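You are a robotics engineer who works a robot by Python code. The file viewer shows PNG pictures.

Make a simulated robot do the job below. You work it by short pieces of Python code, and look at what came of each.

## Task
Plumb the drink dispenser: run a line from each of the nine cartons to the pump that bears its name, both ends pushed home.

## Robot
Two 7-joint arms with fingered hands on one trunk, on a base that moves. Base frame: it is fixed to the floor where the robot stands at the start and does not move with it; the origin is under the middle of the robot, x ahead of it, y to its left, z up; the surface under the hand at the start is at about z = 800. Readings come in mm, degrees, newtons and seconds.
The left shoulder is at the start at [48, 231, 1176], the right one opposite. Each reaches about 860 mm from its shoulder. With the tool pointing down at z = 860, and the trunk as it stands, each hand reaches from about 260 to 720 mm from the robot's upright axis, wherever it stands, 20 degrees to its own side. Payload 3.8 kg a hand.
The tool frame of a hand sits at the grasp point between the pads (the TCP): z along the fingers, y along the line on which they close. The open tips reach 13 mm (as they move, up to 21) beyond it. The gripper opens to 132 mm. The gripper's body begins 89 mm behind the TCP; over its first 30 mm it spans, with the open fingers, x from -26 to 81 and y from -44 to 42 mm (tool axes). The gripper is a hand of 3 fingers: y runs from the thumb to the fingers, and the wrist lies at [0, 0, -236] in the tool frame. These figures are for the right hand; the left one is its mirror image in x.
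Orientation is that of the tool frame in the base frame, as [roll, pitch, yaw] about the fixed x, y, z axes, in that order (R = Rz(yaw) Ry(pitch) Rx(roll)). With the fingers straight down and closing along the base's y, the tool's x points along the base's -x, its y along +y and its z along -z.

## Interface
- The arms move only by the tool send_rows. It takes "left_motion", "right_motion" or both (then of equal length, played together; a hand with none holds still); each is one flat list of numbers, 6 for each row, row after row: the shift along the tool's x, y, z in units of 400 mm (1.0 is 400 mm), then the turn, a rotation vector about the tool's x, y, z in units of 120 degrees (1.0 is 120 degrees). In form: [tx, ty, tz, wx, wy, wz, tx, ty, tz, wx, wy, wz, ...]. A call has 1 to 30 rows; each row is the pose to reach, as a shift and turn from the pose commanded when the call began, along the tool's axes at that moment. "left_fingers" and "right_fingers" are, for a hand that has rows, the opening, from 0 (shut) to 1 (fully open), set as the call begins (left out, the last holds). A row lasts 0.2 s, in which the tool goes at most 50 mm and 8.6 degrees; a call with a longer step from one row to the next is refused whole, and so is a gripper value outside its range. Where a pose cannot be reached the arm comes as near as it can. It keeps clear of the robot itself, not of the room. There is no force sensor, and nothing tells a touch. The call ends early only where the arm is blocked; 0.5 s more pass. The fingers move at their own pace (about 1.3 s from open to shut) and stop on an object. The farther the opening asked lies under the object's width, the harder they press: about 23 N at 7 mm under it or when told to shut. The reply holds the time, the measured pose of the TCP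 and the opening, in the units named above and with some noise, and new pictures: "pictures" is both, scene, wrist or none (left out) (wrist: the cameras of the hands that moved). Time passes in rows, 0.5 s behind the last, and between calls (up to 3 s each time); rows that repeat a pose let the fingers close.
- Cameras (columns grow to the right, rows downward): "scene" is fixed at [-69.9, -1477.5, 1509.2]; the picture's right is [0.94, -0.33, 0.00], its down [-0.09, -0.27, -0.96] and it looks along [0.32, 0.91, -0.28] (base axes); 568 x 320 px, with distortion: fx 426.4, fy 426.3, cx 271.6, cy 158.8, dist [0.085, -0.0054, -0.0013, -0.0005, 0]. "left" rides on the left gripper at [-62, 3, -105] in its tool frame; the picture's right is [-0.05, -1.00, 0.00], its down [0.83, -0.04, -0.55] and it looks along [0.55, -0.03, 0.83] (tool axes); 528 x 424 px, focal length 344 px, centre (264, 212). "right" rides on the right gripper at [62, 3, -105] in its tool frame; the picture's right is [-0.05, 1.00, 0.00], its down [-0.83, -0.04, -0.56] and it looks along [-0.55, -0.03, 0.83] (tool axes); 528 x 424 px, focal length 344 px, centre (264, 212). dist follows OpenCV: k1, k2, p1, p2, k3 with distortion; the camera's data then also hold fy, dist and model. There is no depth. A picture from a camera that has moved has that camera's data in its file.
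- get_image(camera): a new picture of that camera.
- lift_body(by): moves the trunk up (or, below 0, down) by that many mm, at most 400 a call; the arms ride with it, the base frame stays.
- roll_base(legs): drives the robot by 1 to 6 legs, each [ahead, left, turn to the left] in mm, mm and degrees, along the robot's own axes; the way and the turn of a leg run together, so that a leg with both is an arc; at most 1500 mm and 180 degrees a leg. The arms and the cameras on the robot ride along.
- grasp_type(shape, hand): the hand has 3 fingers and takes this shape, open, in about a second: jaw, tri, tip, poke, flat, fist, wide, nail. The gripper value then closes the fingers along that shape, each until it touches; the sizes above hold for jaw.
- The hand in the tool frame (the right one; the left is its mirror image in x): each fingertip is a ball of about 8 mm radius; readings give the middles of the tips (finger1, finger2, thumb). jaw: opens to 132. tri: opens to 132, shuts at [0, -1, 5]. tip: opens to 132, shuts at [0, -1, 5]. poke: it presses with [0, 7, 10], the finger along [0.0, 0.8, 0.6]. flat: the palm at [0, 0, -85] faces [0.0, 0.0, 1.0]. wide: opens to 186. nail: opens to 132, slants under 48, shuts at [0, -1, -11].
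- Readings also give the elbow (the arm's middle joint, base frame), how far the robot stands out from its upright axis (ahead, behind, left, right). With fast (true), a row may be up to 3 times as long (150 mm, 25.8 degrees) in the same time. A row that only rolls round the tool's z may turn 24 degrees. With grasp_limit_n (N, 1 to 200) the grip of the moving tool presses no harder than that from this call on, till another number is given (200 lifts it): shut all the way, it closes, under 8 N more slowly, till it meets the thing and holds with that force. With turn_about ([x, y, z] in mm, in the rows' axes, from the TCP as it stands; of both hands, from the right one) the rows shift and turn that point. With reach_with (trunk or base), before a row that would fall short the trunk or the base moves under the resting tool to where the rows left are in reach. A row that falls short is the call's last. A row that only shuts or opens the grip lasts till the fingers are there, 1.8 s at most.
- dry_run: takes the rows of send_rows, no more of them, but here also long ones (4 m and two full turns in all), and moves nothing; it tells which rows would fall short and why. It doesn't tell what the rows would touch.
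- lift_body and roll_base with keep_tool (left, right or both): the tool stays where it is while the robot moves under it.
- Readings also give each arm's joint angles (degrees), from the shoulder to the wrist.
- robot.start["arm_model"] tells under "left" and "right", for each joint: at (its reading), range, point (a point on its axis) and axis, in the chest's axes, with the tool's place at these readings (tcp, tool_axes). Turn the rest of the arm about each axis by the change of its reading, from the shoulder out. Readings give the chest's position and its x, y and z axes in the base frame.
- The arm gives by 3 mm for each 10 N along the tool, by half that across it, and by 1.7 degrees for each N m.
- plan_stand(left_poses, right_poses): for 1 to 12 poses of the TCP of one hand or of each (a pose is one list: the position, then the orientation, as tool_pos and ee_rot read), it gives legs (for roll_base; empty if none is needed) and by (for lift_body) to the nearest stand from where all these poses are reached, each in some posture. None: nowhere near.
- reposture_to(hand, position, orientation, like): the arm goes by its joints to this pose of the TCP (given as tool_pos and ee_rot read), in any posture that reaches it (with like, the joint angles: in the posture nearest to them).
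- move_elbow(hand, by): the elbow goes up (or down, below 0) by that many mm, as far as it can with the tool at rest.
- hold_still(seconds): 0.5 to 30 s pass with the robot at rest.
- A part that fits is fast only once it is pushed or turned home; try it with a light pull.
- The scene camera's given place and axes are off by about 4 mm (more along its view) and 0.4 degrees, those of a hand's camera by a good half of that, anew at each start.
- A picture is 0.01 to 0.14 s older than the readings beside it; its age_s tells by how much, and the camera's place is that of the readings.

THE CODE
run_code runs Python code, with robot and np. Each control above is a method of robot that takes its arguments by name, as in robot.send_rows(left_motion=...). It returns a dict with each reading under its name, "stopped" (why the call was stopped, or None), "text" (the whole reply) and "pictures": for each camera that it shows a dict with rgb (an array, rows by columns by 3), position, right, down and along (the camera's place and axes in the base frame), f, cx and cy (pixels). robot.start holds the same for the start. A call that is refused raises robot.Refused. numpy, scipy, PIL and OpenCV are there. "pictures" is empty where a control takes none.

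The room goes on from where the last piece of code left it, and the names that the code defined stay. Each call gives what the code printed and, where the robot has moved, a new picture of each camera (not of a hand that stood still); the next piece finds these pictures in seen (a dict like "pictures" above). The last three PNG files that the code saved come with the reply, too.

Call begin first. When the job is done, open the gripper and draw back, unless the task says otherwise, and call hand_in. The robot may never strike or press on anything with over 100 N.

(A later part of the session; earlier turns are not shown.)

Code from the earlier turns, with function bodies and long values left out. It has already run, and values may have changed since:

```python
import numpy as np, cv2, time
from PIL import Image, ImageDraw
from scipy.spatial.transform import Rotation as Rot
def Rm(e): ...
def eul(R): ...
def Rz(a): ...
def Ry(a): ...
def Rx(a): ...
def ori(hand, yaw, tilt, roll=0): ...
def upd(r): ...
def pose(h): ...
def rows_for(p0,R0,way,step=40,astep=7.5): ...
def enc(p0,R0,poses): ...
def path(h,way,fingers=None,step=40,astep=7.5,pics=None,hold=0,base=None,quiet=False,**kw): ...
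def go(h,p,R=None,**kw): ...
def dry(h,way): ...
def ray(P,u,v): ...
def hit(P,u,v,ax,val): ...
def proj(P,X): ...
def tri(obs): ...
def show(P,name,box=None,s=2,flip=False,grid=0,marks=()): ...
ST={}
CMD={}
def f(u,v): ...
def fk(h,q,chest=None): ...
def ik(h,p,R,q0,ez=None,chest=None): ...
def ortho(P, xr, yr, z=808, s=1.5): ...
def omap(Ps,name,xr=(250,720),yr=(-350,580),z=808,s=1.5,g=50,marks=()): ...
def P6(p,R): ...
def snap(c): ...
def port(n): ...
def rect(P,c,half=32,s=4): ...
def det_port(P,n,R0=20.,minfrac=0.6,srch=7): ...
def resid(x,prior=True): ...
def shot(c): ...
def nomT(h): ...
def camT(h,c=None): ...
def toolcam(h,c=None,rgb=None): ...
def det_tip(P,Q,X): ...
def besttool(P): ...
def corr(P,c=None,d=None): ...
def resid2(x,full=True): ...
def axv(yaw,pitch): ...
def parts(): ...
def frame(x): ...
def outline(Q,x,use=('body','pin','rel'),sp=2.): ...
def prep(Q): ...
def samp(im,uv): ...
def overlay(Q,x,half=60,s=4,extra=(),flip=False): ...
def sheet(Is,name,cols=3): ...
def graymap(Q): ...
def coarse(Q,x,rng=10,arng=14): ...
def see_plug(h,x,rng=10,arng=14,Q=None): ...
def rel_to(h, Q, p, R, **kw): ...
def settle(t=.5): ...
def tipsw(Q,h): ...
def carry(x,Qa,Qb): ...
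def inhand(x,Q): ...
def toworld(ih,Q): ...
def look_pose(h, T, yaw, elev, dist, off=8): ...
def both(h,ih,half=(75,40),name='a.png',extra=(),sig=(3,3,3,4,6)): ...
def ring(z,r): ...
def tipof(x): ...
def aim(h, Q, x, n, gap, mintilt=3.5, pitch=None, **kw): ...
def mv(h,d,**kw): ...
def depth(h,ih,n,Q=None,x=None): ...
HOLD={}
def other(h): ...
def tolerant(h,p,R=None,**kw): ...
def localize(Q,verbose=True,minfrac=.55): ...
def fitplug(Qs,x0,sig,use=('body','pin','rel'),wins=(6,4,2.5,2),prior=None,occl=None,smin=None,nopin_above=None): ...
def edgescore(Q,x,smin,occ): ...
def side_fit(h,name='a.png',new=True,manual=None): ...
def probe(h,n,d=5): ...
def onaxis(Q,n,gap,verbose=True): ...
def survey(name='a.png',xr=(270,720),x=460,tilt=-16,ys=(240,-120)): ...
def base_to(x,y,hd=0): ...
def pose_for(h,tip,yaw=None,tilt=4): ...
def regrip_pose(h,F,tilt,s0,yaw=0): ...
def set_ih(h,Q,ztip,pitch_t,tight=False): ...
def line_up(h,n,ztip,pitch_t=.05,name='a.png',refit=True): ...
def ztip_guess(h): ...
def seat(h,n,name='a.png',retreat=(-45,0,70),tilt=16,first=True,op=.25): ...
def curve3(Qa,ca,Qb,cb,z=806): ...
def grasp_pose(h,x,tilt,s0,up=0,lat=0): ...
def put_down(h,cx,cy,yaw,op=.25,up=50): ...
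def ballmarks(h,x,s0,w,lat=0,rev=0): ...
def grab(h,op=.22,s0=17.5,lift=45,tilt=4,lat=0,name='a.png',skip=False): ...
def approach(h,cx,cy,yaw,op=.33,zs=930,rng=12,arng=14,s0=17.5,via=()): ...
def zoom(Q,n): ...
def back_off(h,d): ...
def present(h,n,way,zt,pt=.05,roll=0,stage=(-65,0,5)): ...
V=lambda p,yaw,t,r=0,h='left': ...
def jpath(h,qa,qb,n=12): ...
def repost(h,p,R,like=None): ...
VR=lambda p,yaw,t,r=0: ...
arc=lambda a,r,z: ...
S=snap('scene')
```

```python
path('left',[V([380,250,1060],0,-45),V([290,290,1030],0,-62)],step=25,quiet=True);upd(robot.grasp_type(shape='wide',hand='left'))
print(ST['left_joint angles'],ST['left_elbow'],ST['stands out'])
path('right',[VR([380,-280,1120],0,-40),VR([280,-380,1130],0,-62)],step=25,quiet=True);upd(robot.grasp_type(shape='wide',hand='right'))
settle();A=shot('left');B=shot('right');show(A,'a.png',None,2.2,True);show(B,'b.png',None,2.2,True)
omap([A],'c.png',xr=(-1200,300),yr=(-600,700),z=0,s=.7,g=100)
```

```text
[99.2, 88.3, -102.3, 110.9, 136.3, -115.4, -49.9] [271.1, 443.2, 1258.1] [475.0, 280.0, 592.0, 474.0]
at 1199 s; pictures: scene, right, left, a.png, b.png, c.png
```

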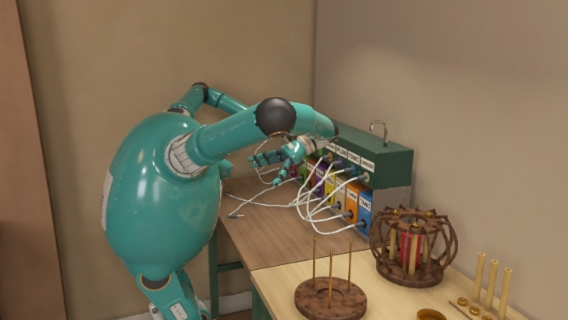

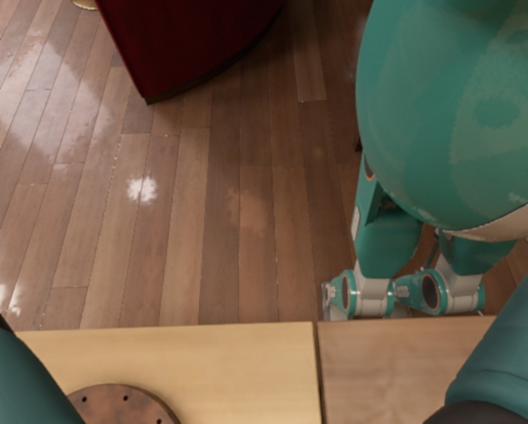

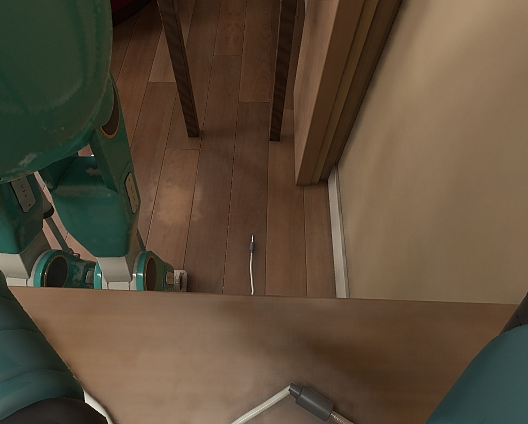

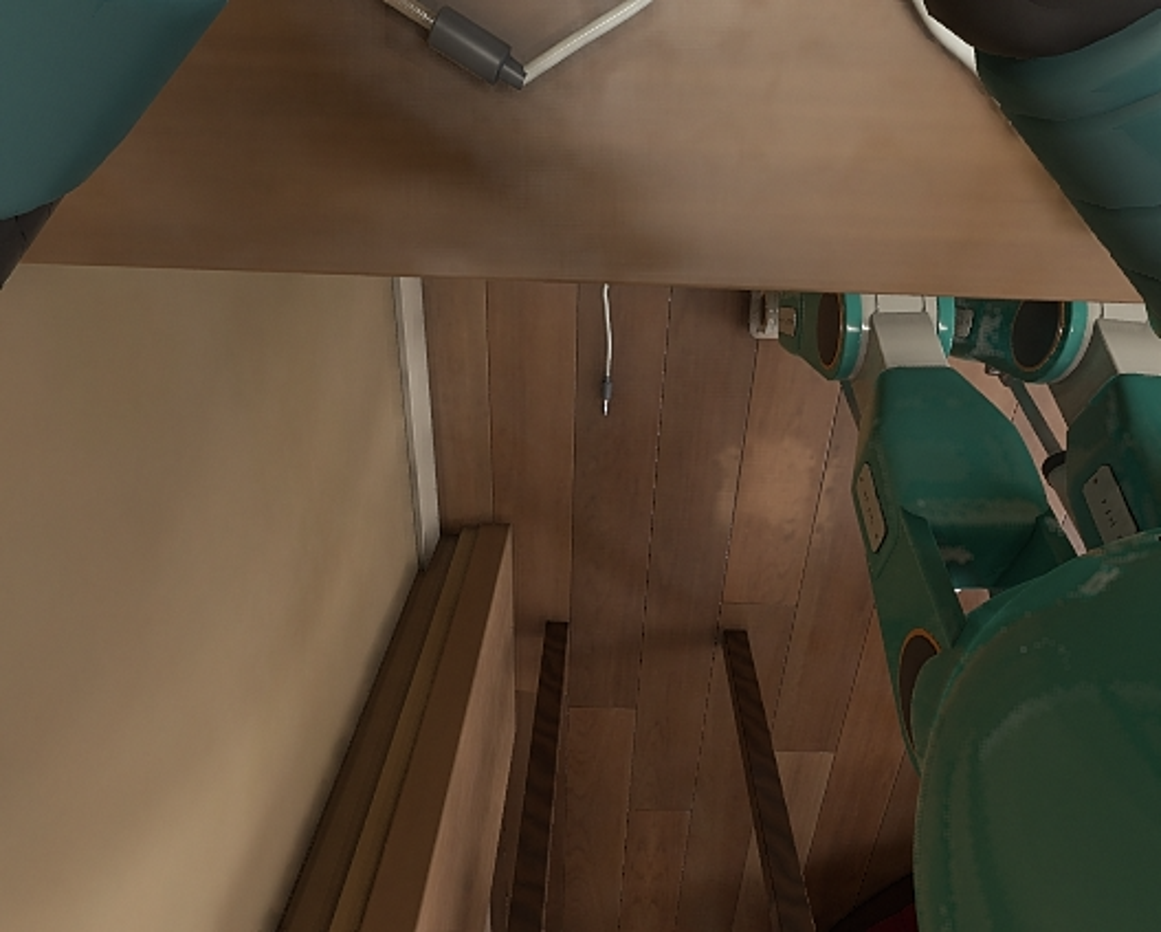

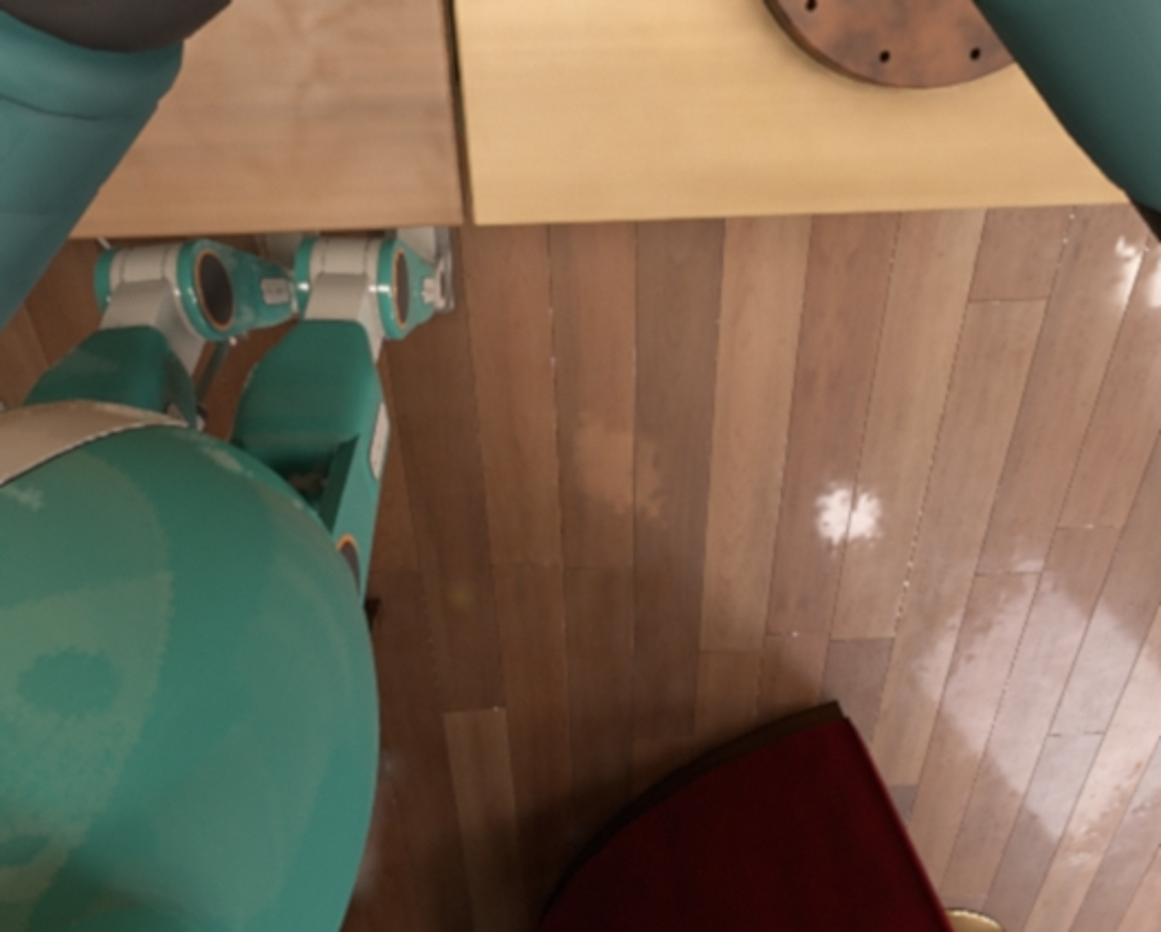

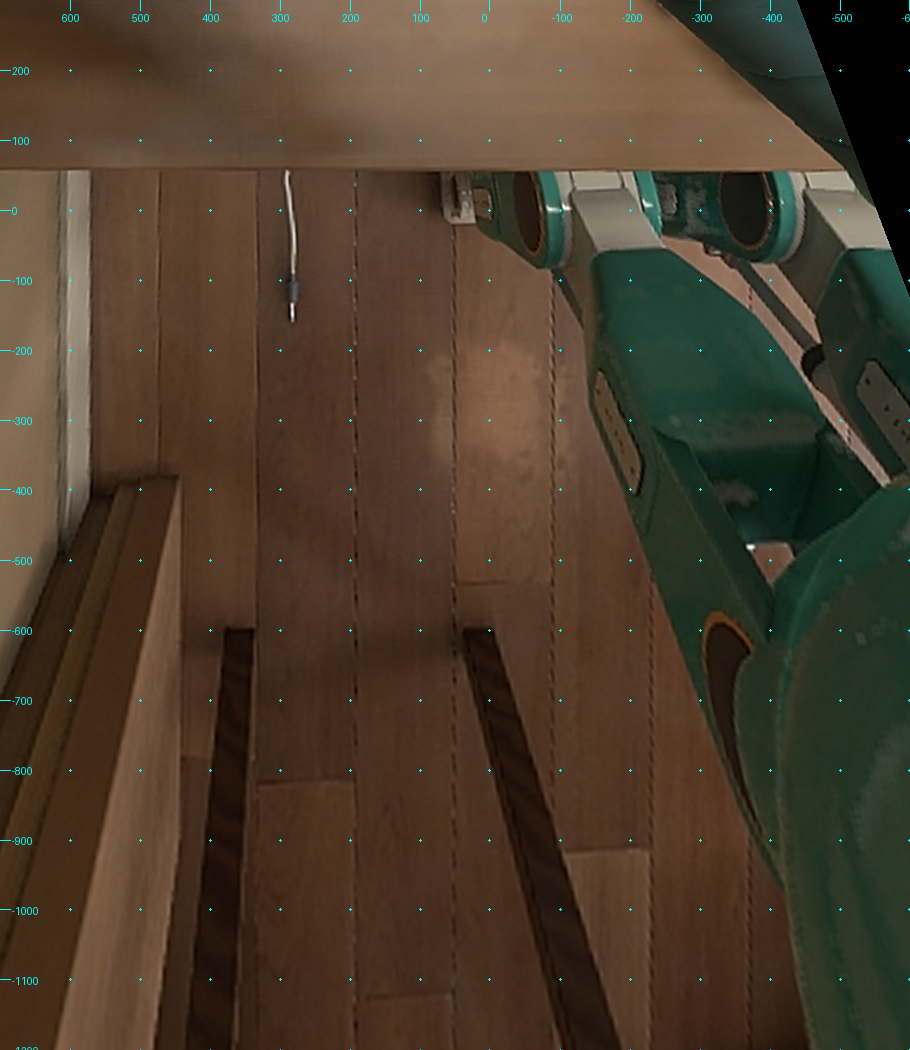

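```python
omap([B],'c.png',xr=(-1400,300),yr=(-1300,300),z=0,s=.6,g=100)
def plan(h,poses):
    L=[[float(a) for a in p]+[float(a) for a in Rot.from_matrix(R).as_euler('xyz',degrees=True)] for p,R in poses]
    return robot.plan_stand(**{h+'_poses':L})['text'].replace('\n',' ')
for hh in('left','right'):
  for yaw in (180,0):
    for t in (4,):
        print(hh,yaw,plan(hh,[V([-107,285,12],yaw,t,h=hh),V([-107,285,100],yaw,t,h=hh)]))
print(robot.start['text'][:3000] if 'text' in robot.start else robot.start.keys())
```

```text
left 180 legs: [[-375.0, 0.0, 0.0]] by: -400.0
left 0 legs: [[-375.0, 0.0, 0.0]] by: -400.0
right 180 legs: [[-375.0, 0.0, 0.0], [0.0, 0.0, 90.0]] by: -400.0
right 0 legs: [[-375.0, 0.0, 0.0], [0.0, 0.0, 90.0]] by: -400.0
t: 0.0
left_tool_pos: [300.1, 219.3, 1313.2]
left_ee_rot: [-179.9, 0.0, -180.0]
left_width: 131.9
left_shape: jaw
left_fingertips: [[-12.5, 74.3, 5.1], [12.2, 74.1, 5.6], [-0.5, -74.8, 4.2]]
left_joint angles: [168.8, 78.8, -98.7, 98.4, -37.4, 115.2, -29.3]
left_elbow: [156.8, 436.7, 1403.4]
right_tool_pos: [370.4, -33.8, 987.3]
right_ee_rot: [-179.9, 0.0, -179.9]
right_width: 132.0
right_shape: jaw
right_fingertips: [[11.5, 74.4, 4.6], [-11.7, 73.5, 4.6], [-0.3, -75.0, 4.0]]
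right_joint angles: [93.2, 38.2, -51.1, 116.3, 91.7, -109.4, 6.2]
right_elbow: [369.9, -313.0, 1121.9]
trunk travel left (down, up): [-442.0, 40.0]
robot x, y, heading: [-0.2, -0.1, -0.3]
stands out: [438.0, 280.0, 509.0, 381.0]
chest position: [14.1, 0.1, 1147.2]
chest axes: [[0.9567, 0.0, -0.291], [0.0, 1.0, 0.0], [0.291, 0.0, 0.9567]]
at 1199 s; pictures: scene, c.png
```

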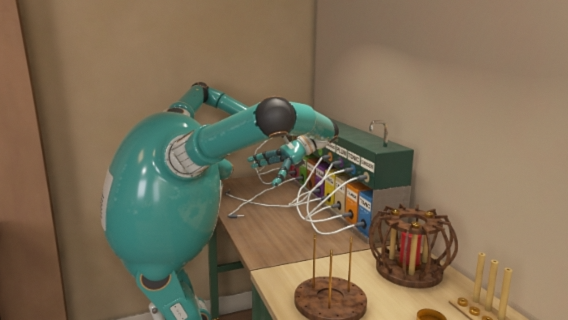

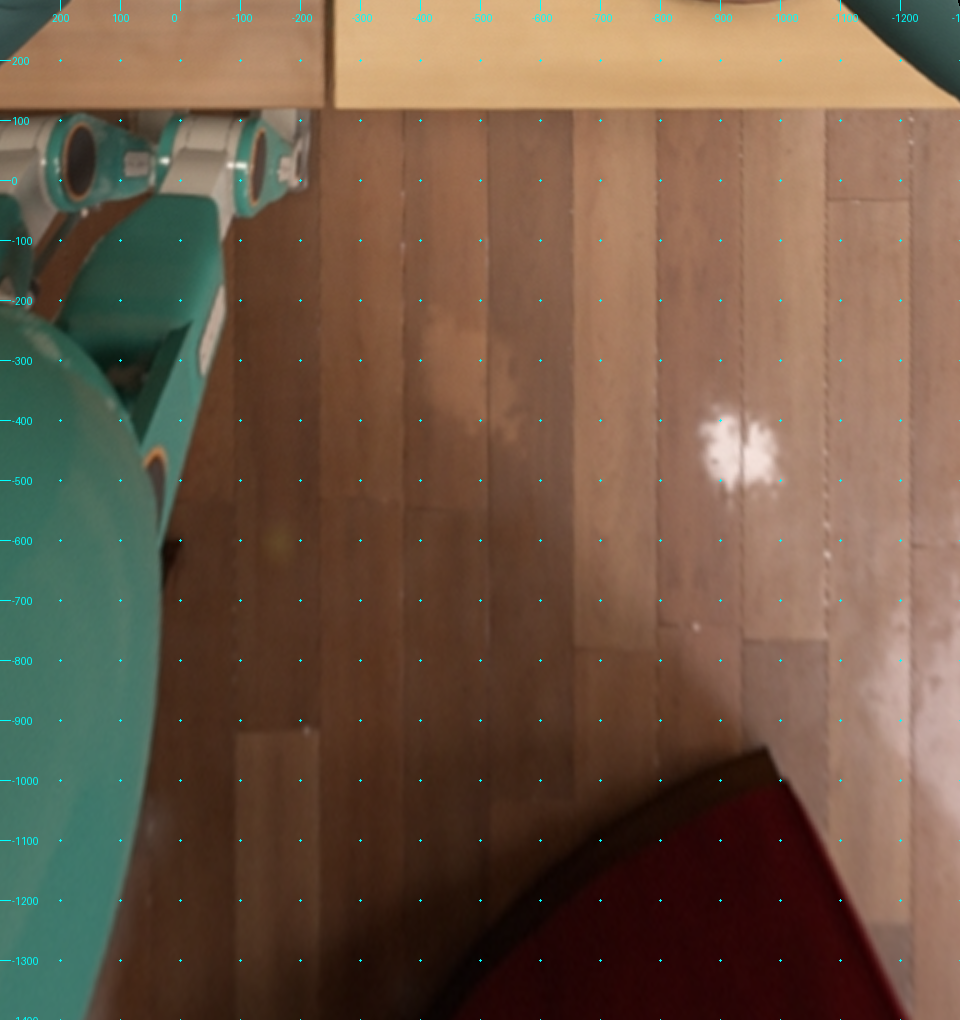

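```python
for hh in('left','right'): upd(robot.grasp_type(shape='jaw',hand=hh))
path('left',[V([380,220,1060],0,-35),V([440,170,1030],0,-5)],step=30,quiet=True)
path('right',[VR([380,-290,1120],0,-35),VR([440,-230,1050],0,-5)],step=30,quiet=True)
print(ST['left_joint angles'],ST['right_joint angles'],ST['left_elbow'],ST['right_elbow'],ST['stands out'])
base_to(-130,-68);print(ST['left_tool_pos'],ST['right_tool_pos'],ST['right_elbow'])
```

```text
[116.4, 83.5, -92.2, 123.7, 113.4, -83.7, -29.5] [143.7, 66.9, -119.2, 121.0, 126.7, -67.8, -28.1] [293.4, 413.2, 1299.7] [314.6, -469.8, 1392.8] [432.0, 280.0, 557.0, 476.0]
base [-125.4, -70.1, -0.1] None [432.0, 280.0, 558.0, 475.0]
[229.4, 169.9, 1029.2] [226.9, -229.5, 1049.7] [103.9, -468.3, 1392.5]
at 1208 s; pictures: scene, right, left
```

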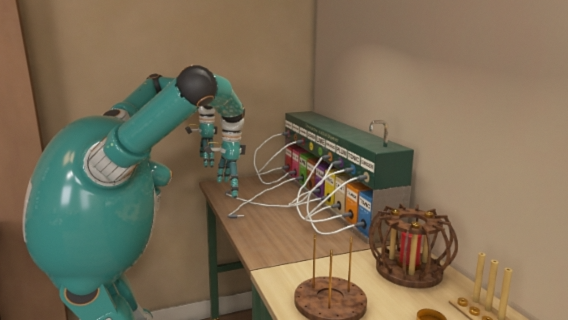

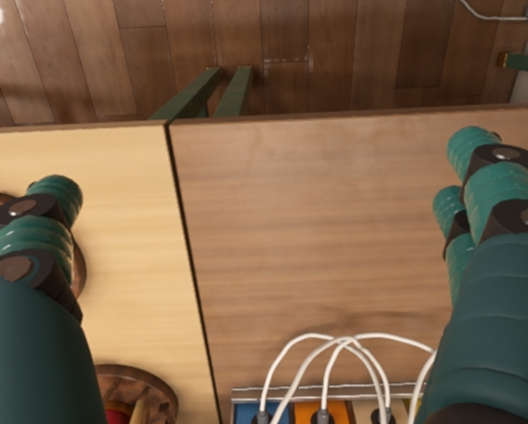

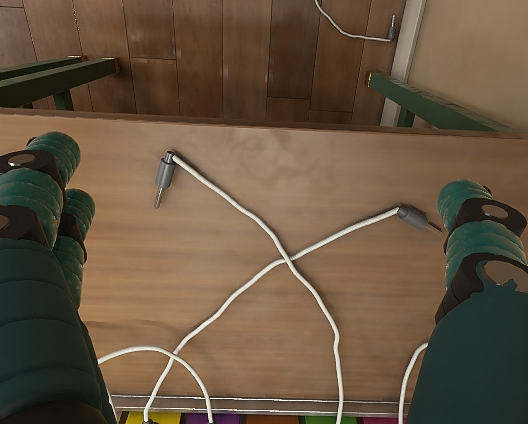

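```python
base_to(-200,-130);base_to(-220,-300);base_to(-330,-310)
def body(by,**kw):
    r=upd(robot.lift_body(by=float(by),**kw));CMD.clear();settle(.5)
    for hh in('left','right'): CMD[hh]=pose(hh)
    print(r['stopped'],'chest',ST['chest position'],'pitch %.0f'%np.degrees(np.arcsin(-ST['chest axes'][0][2])),'out',ST['stands out'],'travel',ST['trunk travel left (down, up)'],'L',ST['left_tool_pos'],ST['left_elbow'],'R',ST['right_tool_pos'],ST['right_elbow'])
body(-150)
```

```text
base [-204.1, -132.7, 0.1] None [432.0, 280.0, 557.0, 476.0]
base [-223.5, -298.4, -0.1] None [432.0, 280.0, 558.0, 475.0]
base [-332.0, -309.6, 0.2] None [432.0, 280.0, 558.0, 475.0]
None chest [-276.6, -310.5, 1010.5] pitch 32 out [429.0, 287.0, 574.0, 517.0] travel [-311.0, 170.0] L [27.8, -69.4, 879.7] [-63.7, 201.1, 1049.6] R [27.5, -468.9, 899.7] [1.3, -761.3, 1081.9]
at 1219 s; pictures: scene, right, left
```

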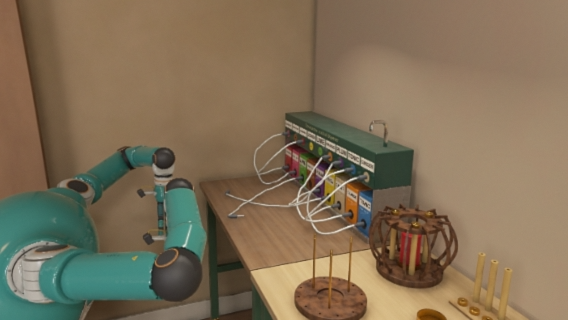

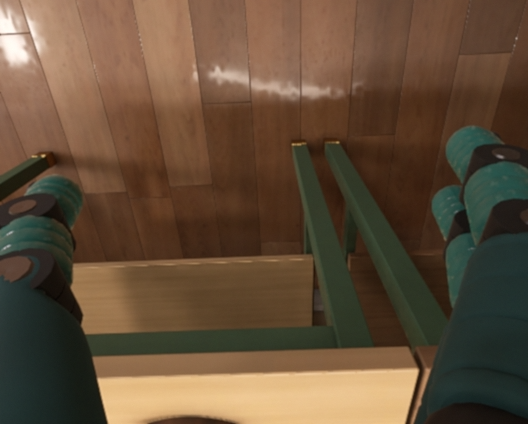

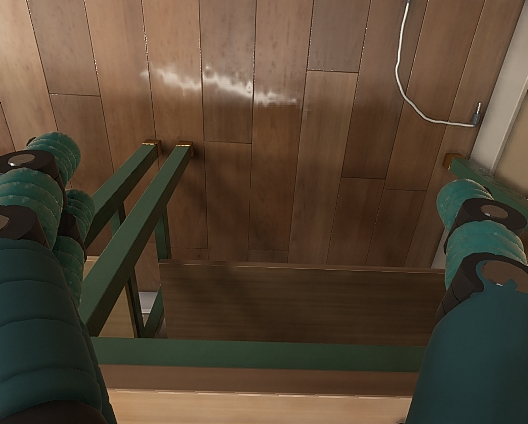

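```python
wl=[V([60,-20,680],0,-5)];wr=[VR([60,-560,700],0,-5)]
print(dry('left',wl).split('\n')[0],dry('right',wr).split('\n')[0])
path('left',wl,step=35,quiet=True);path('right',wr,step=35,quiet=True)
body(-130);body(-120)
print(ST['left_joint angles'],ST['right_joint angles'])
```

```text
every row is in reach every row is in reach
None chest [-250.2, -308.8, 888.4] pitch 39 out [465.0, 304.0, 599.0, 580.0] travel [-181.0, 300.0] L [62.5, -21.1, 549.8] [-88.5, 223.2, 824.7] R [59.5, -559.9, 569.1] [-51.1, -826.3, 823.0]
None chest [-211.1, -310.6, 757.7] pitch 47 out [463.0, 301.0, 607.0, 590.0] travel [-61.0, 420.0] L [61.5, -20.2, 430.0] [-70.1, 234.0, 707.1] R [59.2, -559.9, 450.3] [-39.3, -835.8, 682.2]
[55.2, 91.2, -22.0, 138.6, 80.5, -85.4, -25.9] [68.8, 84.8, -29.5, 141.6, 82.2, -93.2, -17.3]
at 1228 s; pictures: scene, right, left
```

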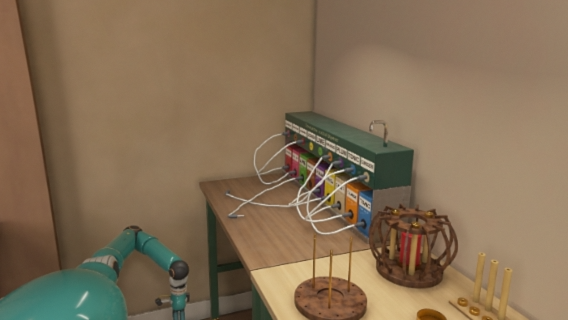

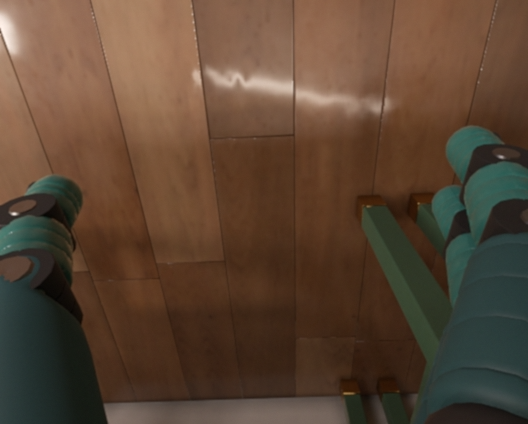

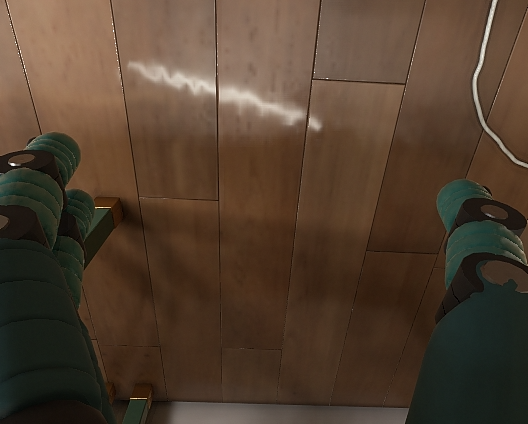

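```python
b=np.array(ST['robot x, y, heading'][:2]+[0])
for rel in ((240,345),(280,330),(300,380),(200,400)):
    p=b+np.r_[rel,0]
    print(rel,dry('left',[V(p+[0,0,250],-15,0),V(p+[0,0,100],-15,0),V(p+[0,0,0],-15,0)]).split('\n')[0][:200])
p=b+[260,340,170]
path('left',[V(p+[60,0,130],-10,-5),V(p,-15,-10)],step=30,quiet=True);settle()
print(ST['left_joint angles'],ST['left_elbow'],ST['stands out'])
```

```text
(240, 345) every row is in reach
(280, 330) every row is in reach
(300, 380) every row is in reach
(200, 400) every row is in reach
[32.8, 71.4, -45.4, 116.1, 40.3, -63.4, -47.1] [-156.8, 218.2, 586.0] [459.0, 301.0, 600.0, 590.0]
at 1231 s; pictures: scene, left
```

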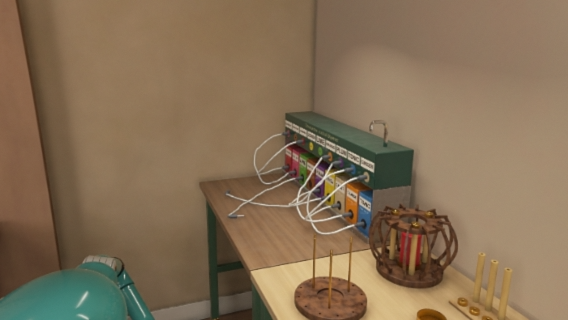

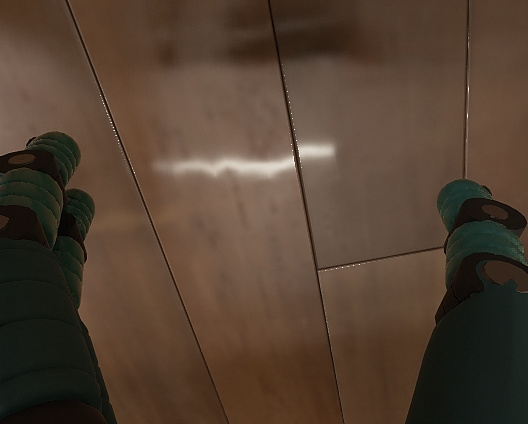

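```python
w=[VR(b+[300,-330,330],0,-5),VR(b+[250,-360,250],0,-5)];print(dry('right',w).split('\n')[0])
path('right',w,step=30,quiet=True,fingers=.3);settle();print(ST['right_elbow'],ST['stands out'])
base_to(-260,-290,0);base_to(-250,-210,8)
A=shot('left');show(A,'a.png',None,1.6,True)
base_to(-245,-145,15);print(ST['left_tool_pos'],ST['left_elbow'],ST['right_tool_pos'],ST['right_elbow'],ST['chest position'])
```

```text
every row is in reach
[-155.6, -868.6, 683.5] [352.0, 301.0, 601.0, 628.0]
base [-261.3, -290.4, -0.2] None [352.0, 301.0, 601.0, 628.0]
base [-251.2, -212.4, 8.2] None [352.0, 301.0, 601.0, 628.0]
base [-253.3, -144.7, 15.0] None [352.0, 301.0, 601.0, 628.0]
[-92.4, 250.3, 169.6] [-220.1, 411.9, 590.3] [77.6, -425.4, 249.7] [57.3, -638.0, 682.7] [-137.2, -113.4, 755.1]
at 1241 s; pictures: scene, right, left, a.png
```

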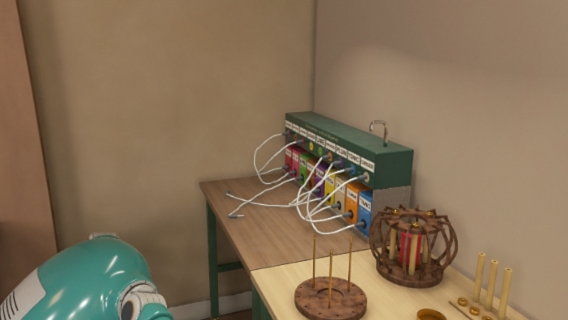

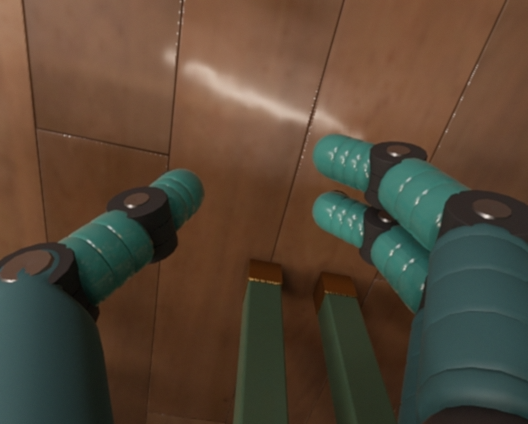

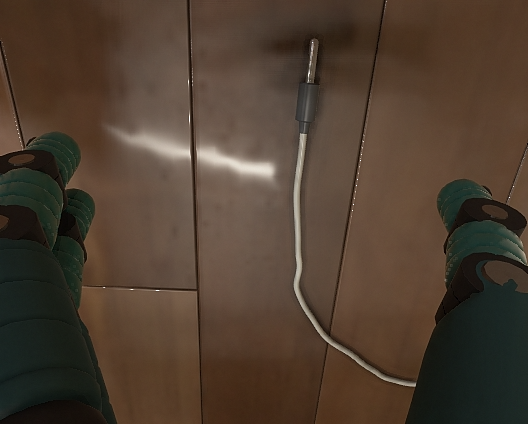

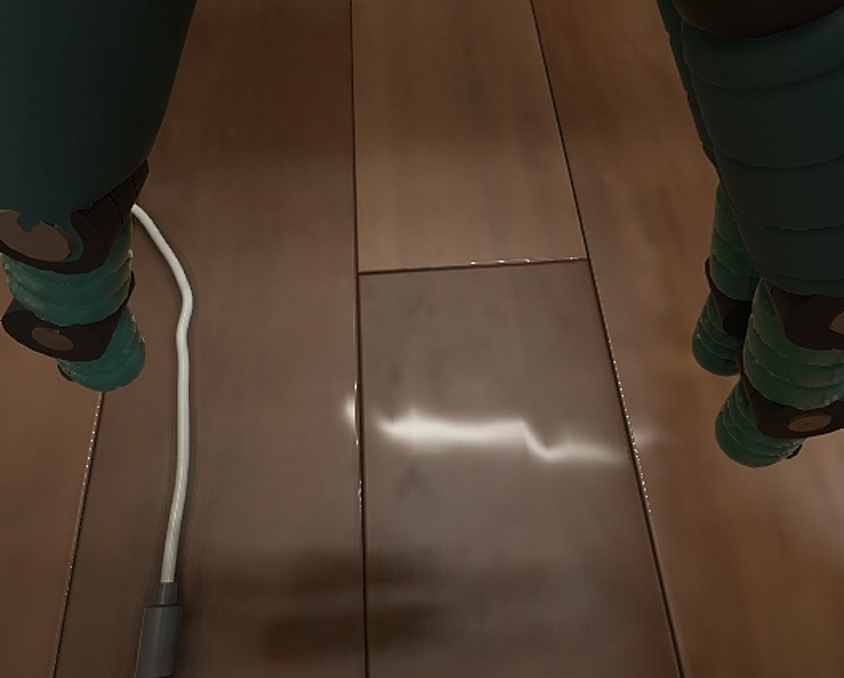

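```python
h='left'
Q1=shot(h);c=hit(Q1,308.5,102,2,7.7);t_=hit(Q1,315,40,2,7.7);print(c,t_)
yaw=np.degrees(np.arctan2(*(t_-c)[1::-1]));x=np.r_[c+14*axv(yaw,0),yaw,0]
x1,inf=fitplug([Q1],x,[4,4,.01,5,.3],wins=(4,3,2));print(x1,inf['med'])
r=upd(robot.grasp_type(shape='nail',hand='left'));print(ST['left_fingertips'],ST['left_width'])
go(h,[c[0],c[1],70],ori(h,yaw-180,0),step=20,quiet=True,fingers=.2,hold=3);settle();print(ST['left_fingertips'],ST['left_width'],ST['left_elbow'],ST['left_joint angles'])
Q2=shot(h);x2,inf=fitplug([Q2,Q1],x1,[4,4,5,5,.3],wins=(8,5,3,2));print(x2,inf['med'],inf['sd'])
sheet([overlay(Q1,x2,70,3),overlay(Q2,x2,70,3)],'a.png')
```

```text
[-110.34  284.88    7.7 ] [-153.42  285.12    7.7 ]
[-125.02  284.11    7.7   178.35    0.  ] 0.31527529456907055
[[-12.4, 74.3, 4.7], [11.9, 73.6, 4.7], [-0.2, -75.3, 4.1]] 131.5
[[-11.7, 21.7, -11.7], [11.5, 20.0, -10.9], [-0.2, -23.0, -10.7]] 26.8 [-249.2, 382.3, 551.8] [28.0, 63.1, -47.1, 95.2, 28.1, -39.9, -51.2]
[-124.62  284.35    6.86  178.3    -0.01] 0.32446631274601373 [0.38 0.1  1.18 0.27 0.3 ]
at 1245 s; pictures: scene, left, a.png
```

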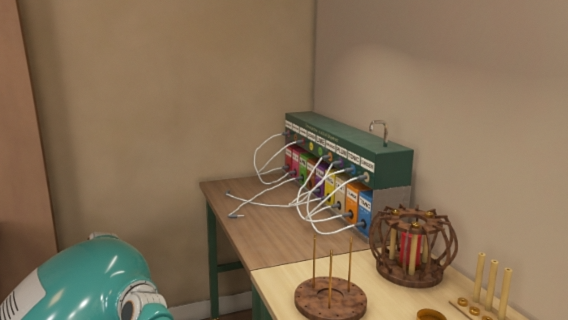

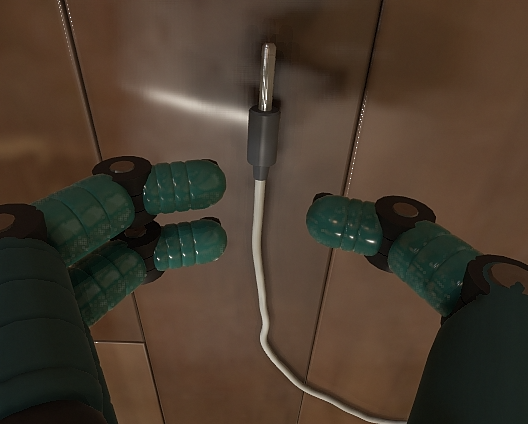

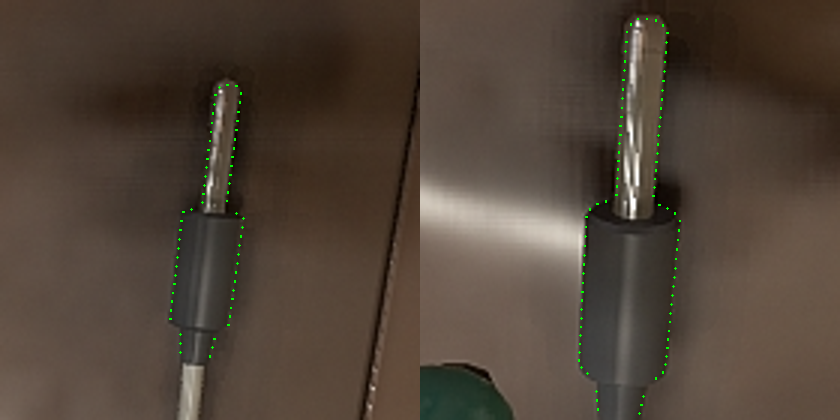

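```python
c=x2[:3]-14.5*axv(x2[3],0);Rn=ori(h,x2[3]-180,0)
go(h,[c[0],c[1],14],Rn,step=10,quiet=True);settle();Q3=shot(h)
x3,inf=fitplug([Q3,Q2],x2,[3,3,3,4,.3],wins=(6,4,3,2));print(x3,inf['med'],inf['sd'],ST['left_tool_pos'],CMD[h][0])
c=x3[:3]-14.5*axv(x3[3],0)
for z in (6,3,1,-1,-3,-5):
    go(h,[c[0],c[1]+.5,z],Rn,step=3,quiet=True);p=ST['left_tool_pos'];print(z,p,ST['left_fingertips'])
    if p[2]-z>2.2 and z<=1: break
Q4=shot(h);sheet([overlay(Q3,x3,90,2.6),overlay(Q4,x3,90,2.6)],'a.png')
```

```text
[-124.78  284.17    7.72  178.68   -0.01] 0.3199182342542105 [0.24 0.05 0.63 0.17 0.3 ] [-111.0, 281.6, 14.5] [-110.13  283.92   14.  ]
6 [-111.1, 282.6, 6.4] [[-11.7, 21.7, -11.7], [11.5, 20.0, -10.9], [-0.8, -21.6, -11.1]]
3 [-110.5, 282.8, 2.8] [[-11.7, 21.7, -11.7], [11.5, 20.0, -10.9], [-0.8, -21.6, -11.1]]
1 [-110.0, 282.5, 1.0] [[-11.7, 21.7, -11.7], [11.5, 20.0, -10.9], [-0.8, -21.6, -11.1]]
-1 [-111.0, 283.3, -0.6] [[-11.7, 21.7, -11.7], [11.5, 20.0, -10.9], [-0.8, -21.6, -11.1]]
-3 [-110.8, 283.9, -2.4] [[-11.7, 21.7, -11.7], [11.5, 20.0, -10.9], [-0.3, -22.2, -11.8]]
-5 [-111.3, 283.6, -4.0] [[-11.7, 21.7, -11.7], [11.5, 20.0, -10.9], [0.2, -22.3, -12.7]]
at 1251 s; pictures: scene, left, a.png
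```

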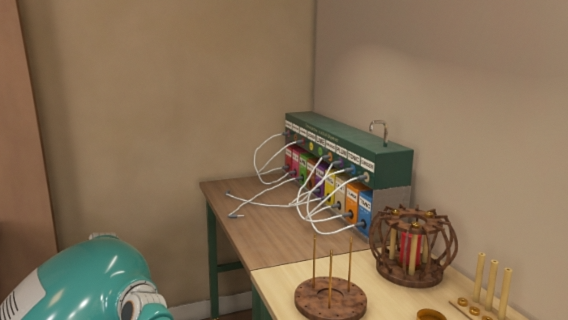

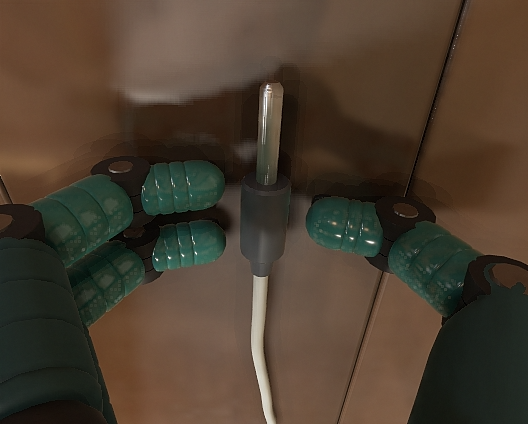

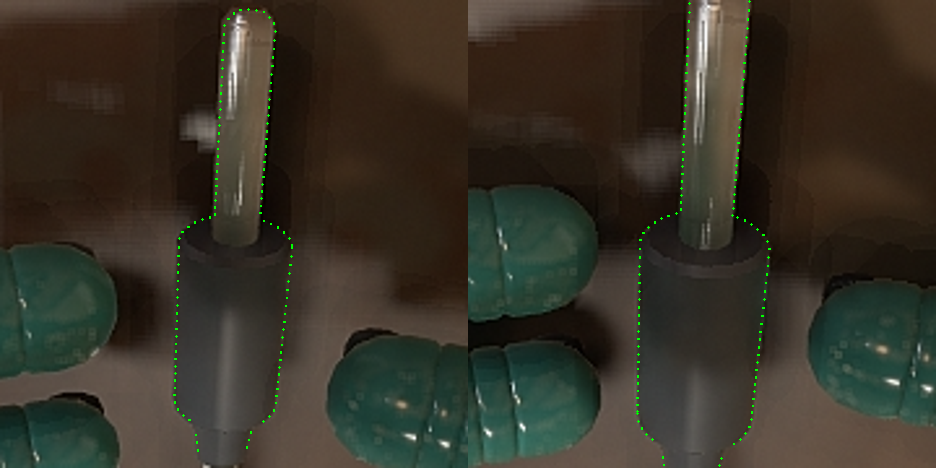

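```python
go(h,CMD[h][0],fingers=0,hold=8,grasp_limit_n=5);print(ST['left_fingertips'])
Q5=shot(h);x5,inf=fitplug([Q5],x3,[2,3,1,4,2],wins=(8,5,3,2));print(inhand(x5,Q5))
mv(h,[0,0,32],step=8);settle();Q6=shot(h);x6,inf=fitplug([Q6],toworld(inhand(x5,Q5),Q6),[2,3,2,5,5],wins=(8,5,3,2));print(inhand(x6,Q6),ST['left_width'],ST['left_fingertips'])
settle(12);Q7=shot(h);x7,inf=fitplug([Q7],toworld(inhand(x6,Q6),Q7),[2,3,2,5,5],wins=(5,3,2));print(inhand(x7,Q7),ST['left_width'],ST['left_fingertips'])
sheet([overlay(Q5,x5,90,2.4),overlay(Q6,x6,90,2.4),overlay(Q7,x7,90,2.4)],'a.png')
```

```text
left at [-111.1  283.3   -3.9] err [-0.82 -1.04  1.1 ] ang 0.38 w 12.7 t 1253.3
[[-11.9, 13.0, -11.1], [12.2, 13.1, -10.7], [-0.1, -17.2, -13.2]]
(array([-14.78,  -1.93, -12.75]), array([-1.  ,  0.  , -0.03]))
left at [-111.2  283.9   27.7] err [-0.92 -0.44  0.7 ] ang 0.37 w 11.9 t 1254.6
(array([-14.92,  -1.92, -13.32]), array([-1.  ,  0.  , -0.07])) 11.9 [[-11.9, 13.0, -11.1], [12.2, 13.1, -10.7], [0.7, -16.8, -12.2]]
(array([-14.87,  -1.9 , -13.03]), array([-1.  ,  0.  , -0.08])) 11.2 [[-11.9, 13.0, -11.1], [12.2, 13.1, -10.7], [0.0, -16.0, -11.8]]
at 1267 s; pictures: scene, left, a.png
```

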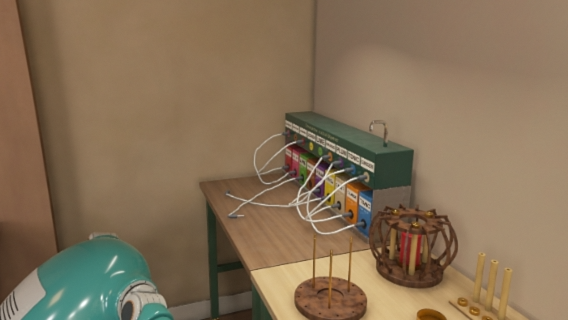

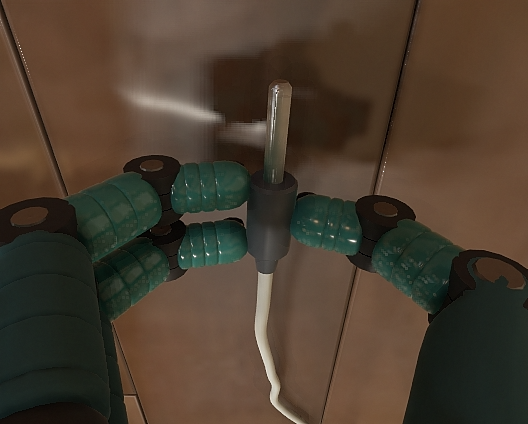

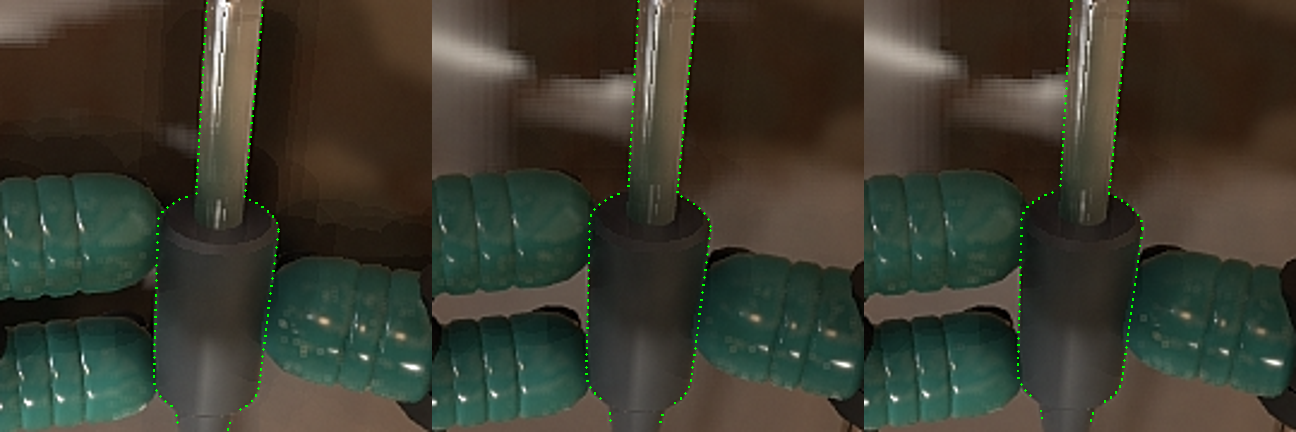

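```python
w=[V([-90,282,130],0,10),V([-20,270,280],0,30),V([20,260,380],0,42)]
print(dry(h,w).split('\n')[0])
go(h,CMD[h][0],fingers=0,hold=1,grasp_limit_n=8,quiet=True)
IH=inhand(x7,Q7)
def chk(nm=None):
    global IH
    Q=shot('left');x,inf=fitplug([Q],toworld(IH,Q),[2,2,2,6,6],wins=(6,4,2));IH=inhand(x,Q)
    print(' ih',*IH,'med %.2f'%inf['med'],'w',ST['left_width'],'tcp',ST['left_tool_pos'],'elbow',ST['left_elbow'],ST['left_joint angles'])
    assert ST['left_width']>7,'lost'
    return overlay(Q,x,90,2.)
Is=[]
for k in w:
    path(h,[k],step=14,astep=3,quiet=True);Is.append(chk())
sheet(Is,'a.png')
```

```text
left hand would fall short: row 3 (row 3: joint 4 at its end (1 is at the shoulder); short by 18.0 mm and 2.0 degrees; another posture of the arm reaches the last pose; with reach_with the robot looks for a place from which the rows are in reach)
 ih [-14.87  -2.01 -11.83] [-1.   -0.   -0.02] med 0.23 w 10.6 tcp [-90.0, 280.4, 129.3] elbow [-284.0, 393.5, 591.2] [16.7, 67.9, -37.3, 108.9, 15.5, -37.9, -41.7]
 ih [-14.68  -1.98 -12.98] [-1.    0.   -0.08] med 0.16 w 10.6 tcp [-21.1, 270.1, 279.7] elbow [-323.6, 407.9, 671.5] [-6.1, 74.6, -11.7, 133.6, -1.6, -37.1, -27.6]
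!! stopped stopped in row 8 (left hand): the arm was blocked; the commanded pose is now the measured one err [ -6.4   0.4 -18.5] 1.9062333312144382
t: 1275.4
left_tool_pos: [13.6, 260.4, 361.5]
left_ee_rot: [-179.9, -40.1, -0.2]
left_width: 10.6
left_shape: nail
left_fingertips: [[-11.5, 11.6, -10.5], [11.7, 12.1, -10.8], [0.0, -16.0, -11.8]]
left_joint angles: [-17.6, 78.8, 1.1, 143.6, -13.4, -37.3, -14.4]
left_elbow: [-328.0, 415.6, 714.9]
left hand out of reach, approached as far as the arm can: row 7 (row 7: joint 4 at its end (1 is at the shoulder); short by 5.0 mm and 0.0 degrees)
right_tool_pos: [78.3, -427.2, 248.9]
right_ee_rot: [-179.9, -5.2, -164.9]
right_width: 39.0
right_shape: jaw
right_fingertips: [[11.8, 26.9, 4.7], [-11.9, 27.6, 5.0], [-0.2, -29.0, 4.7]]
right_joint angles: [19.9, 88.3, -35.5, 132.2, 40.1, -55.3, -24.5]
right_elbow: [58.8, -638.4, 680.6]
left joints allow a turn about the tool's z of: [190.0, -260.0]
trunk travel left (down, up): [-60.0, 422.0]
robot x, y, heading: [-253.1, -144.7, 14.9]
stands out: [376.0, 300.0, 633.0, 628.0]
chest position: [-137.0, -113.6, 755.9]
chest axes: [[0.6633, 0.1763, -0.7273], [-0.2558, 0.9667, 0.001], [0.7033, 0.1854, 0.6863]]
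stopped in row 8 (left hand): the arm was blocked; the commanded pose is now the measured one
Traceback (most recent call last):
  File "code162", line 13, in <module>
    path(h,[k],step=14,astep=3,quiet=True);Is.append(chk())
    ~~~~^^^^^^^^^^^^^^^^^^^^^^^^^^^^^^^^^^
RuntimeError: move fell short
at 1276 s; pictures: scene, left
```

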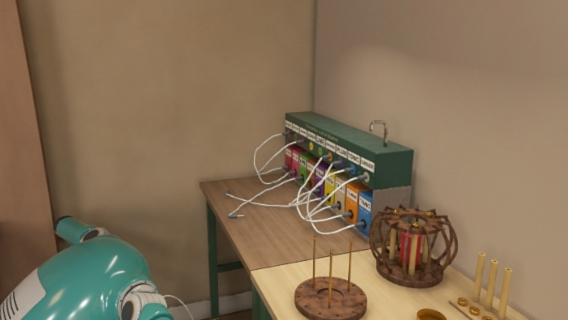

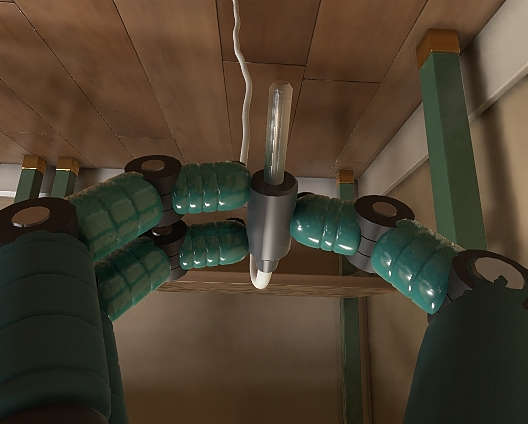

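```python
S2=snap('scene')
a=Image.fromarray(S['rgb'][:, :140]).resize((420,960),Image.BICUBIC);b_=Image.fromarray(S2['rgb'][:, :140]).resize((420,960),Image.BICUBIC)
sheet([a,b_],'b.png')
def edge(S,row):
    g=S['rgb'][row-4:row+5,5:90].astype(float).mean(0);d=np.abs(np.diff(g,axis=0)).sum(1);i=d.argmax();return 5+i
print([(edge(S,r),edge(S2,r)) for r in (10,50,90,130,170)])
print(hit(A,0,0,2,0) if False else '', hit(S2,57,222,1,416))
CMD[h]=pose(h)
w=[V([110,230,360],0,42)];t=dry(h,w).split('\n')[0];print(t);assert t.startswith('every')
path(h,w,step=14,astep=3,quiet=True);sheet([chk()],'a.png');print(ST['stands out'])
```

```text
[(np.int64(16), np.int64(17)), (np.int64(24), np.int64(24)), (np.int64(31), np.int64(31)), (np.int64(38), np.int64(38)), (np.int64(44), np.int64(44))]
 [-365.35  416.    732.43]
every row is in reach
!! stopped stopped in row 2 (left hand): the arm was blocked; the commanded pose is now the measured one err [-95.2  29.8   0.9] 1.9158773379836893
t: 1278.7
left_tool_pos: [14.8, 259.8, 360.9]
left_ee_rot: [-179.7, -40.1, -0.1]
left_width: 10.5
left_shape: nail
left_fingertips: [[-11.4, 12.6, -11.4], [11.7, 12.1, -10.8], [0.0, -16.0, -11.8]]
left_joint angles: [-16.6, 79.0, 0.3, 143.7, -13.0, -38.1, -14.6]
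left_elbow: [-326.6, 416.4, 709.8]
right_tool_pos: [78.2, -427.0, 249.0]
right_ee_rot: [-180.0, -5.2, -164.9]
right_width: 39.0
right_shape: jaw
right_fingertips: [[11.8, 26.9, 4.7], [-11.9, 27.6, 5.0], [-0.2, -29.0, 4.7]]
right_joint angles: [19.9, 88.3, -35.5, 132.2, 40.1, -55.3, -24.5]
right_elbow: [59.5, -639.3, 682.2]
left joints allow a turn about the tool's z of: [180.0, -250.0]
trunk travel left (down, up): [-60.0, 422.0]
robot x, y, heading: [-253.3, -144.6, 15.0]
stands out: [377.0, 301.0, 633.0, 628.0]
chest position: [-137.5, -113.7, 756.0]
chest axes: [[0.6636, 0.1769, -0.7269], [-0.2564, 0.9666, 0.0011], [0.7028, 0.1856, 0.6867]]
stopped in row 2 (left hand): the arm was blocked; the commanded pose is now the measured one
Traceback (most recent call last):
  File "code163", line 10, in <module>
    path(h,w,step=14,astep=3,quiet=True);sheet([chk()],'a.png');print(ST['stands out'])
    ~~~~^^^^^^^^^^^^^^^^^^^^^^^^^^^^^^^^
RuntimeError: move fell short
at 1279 s; pictures: scene, b.png
```

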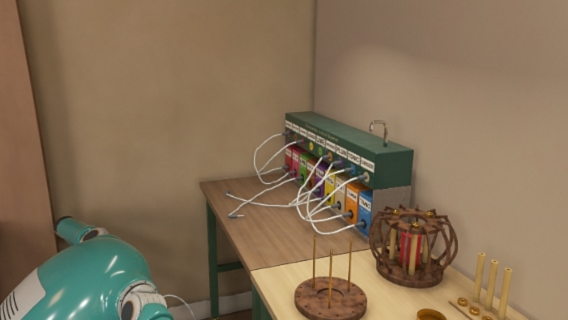

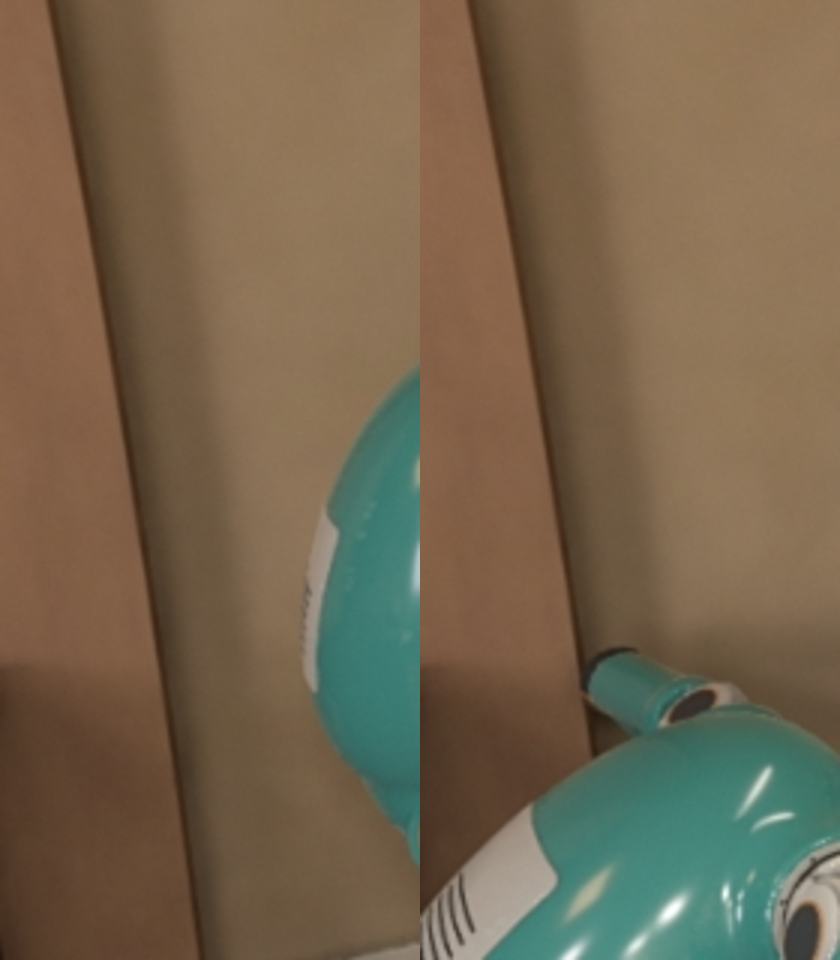

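```python
base_to(-222,-205,15);print(ST['left_elbow'],ST['right_tool_pos'],ST['right_elbow'])
I=chk();S3=snap('scene');sheet([I,Image.fromarray(S3['rgb'][120:, :200]).resize((600,600),Image.BICUBIC)],'a.png')
```

```text
base [-223.6, -207.9, 15.0] None [378.0, 301.0, 634.0, 627.0]
[-292.3, 352.6, 715.2] [110.6, -487.5, 248.6] [89.5, -703.8, 681.4]
 ih [-15.56  -1.8  -13.76] [-1.    0.01 -0.06] med 0.25 w 10.5 tcp [45.7, 199.0, 361.2] elbow [-292.3, 352.6, 715.2] [-16.6, 79.0, 0.4, 143.7, -12.8, -38.1, -14.6]
at 1287 s; pictures: scene, right, left, a.png
```

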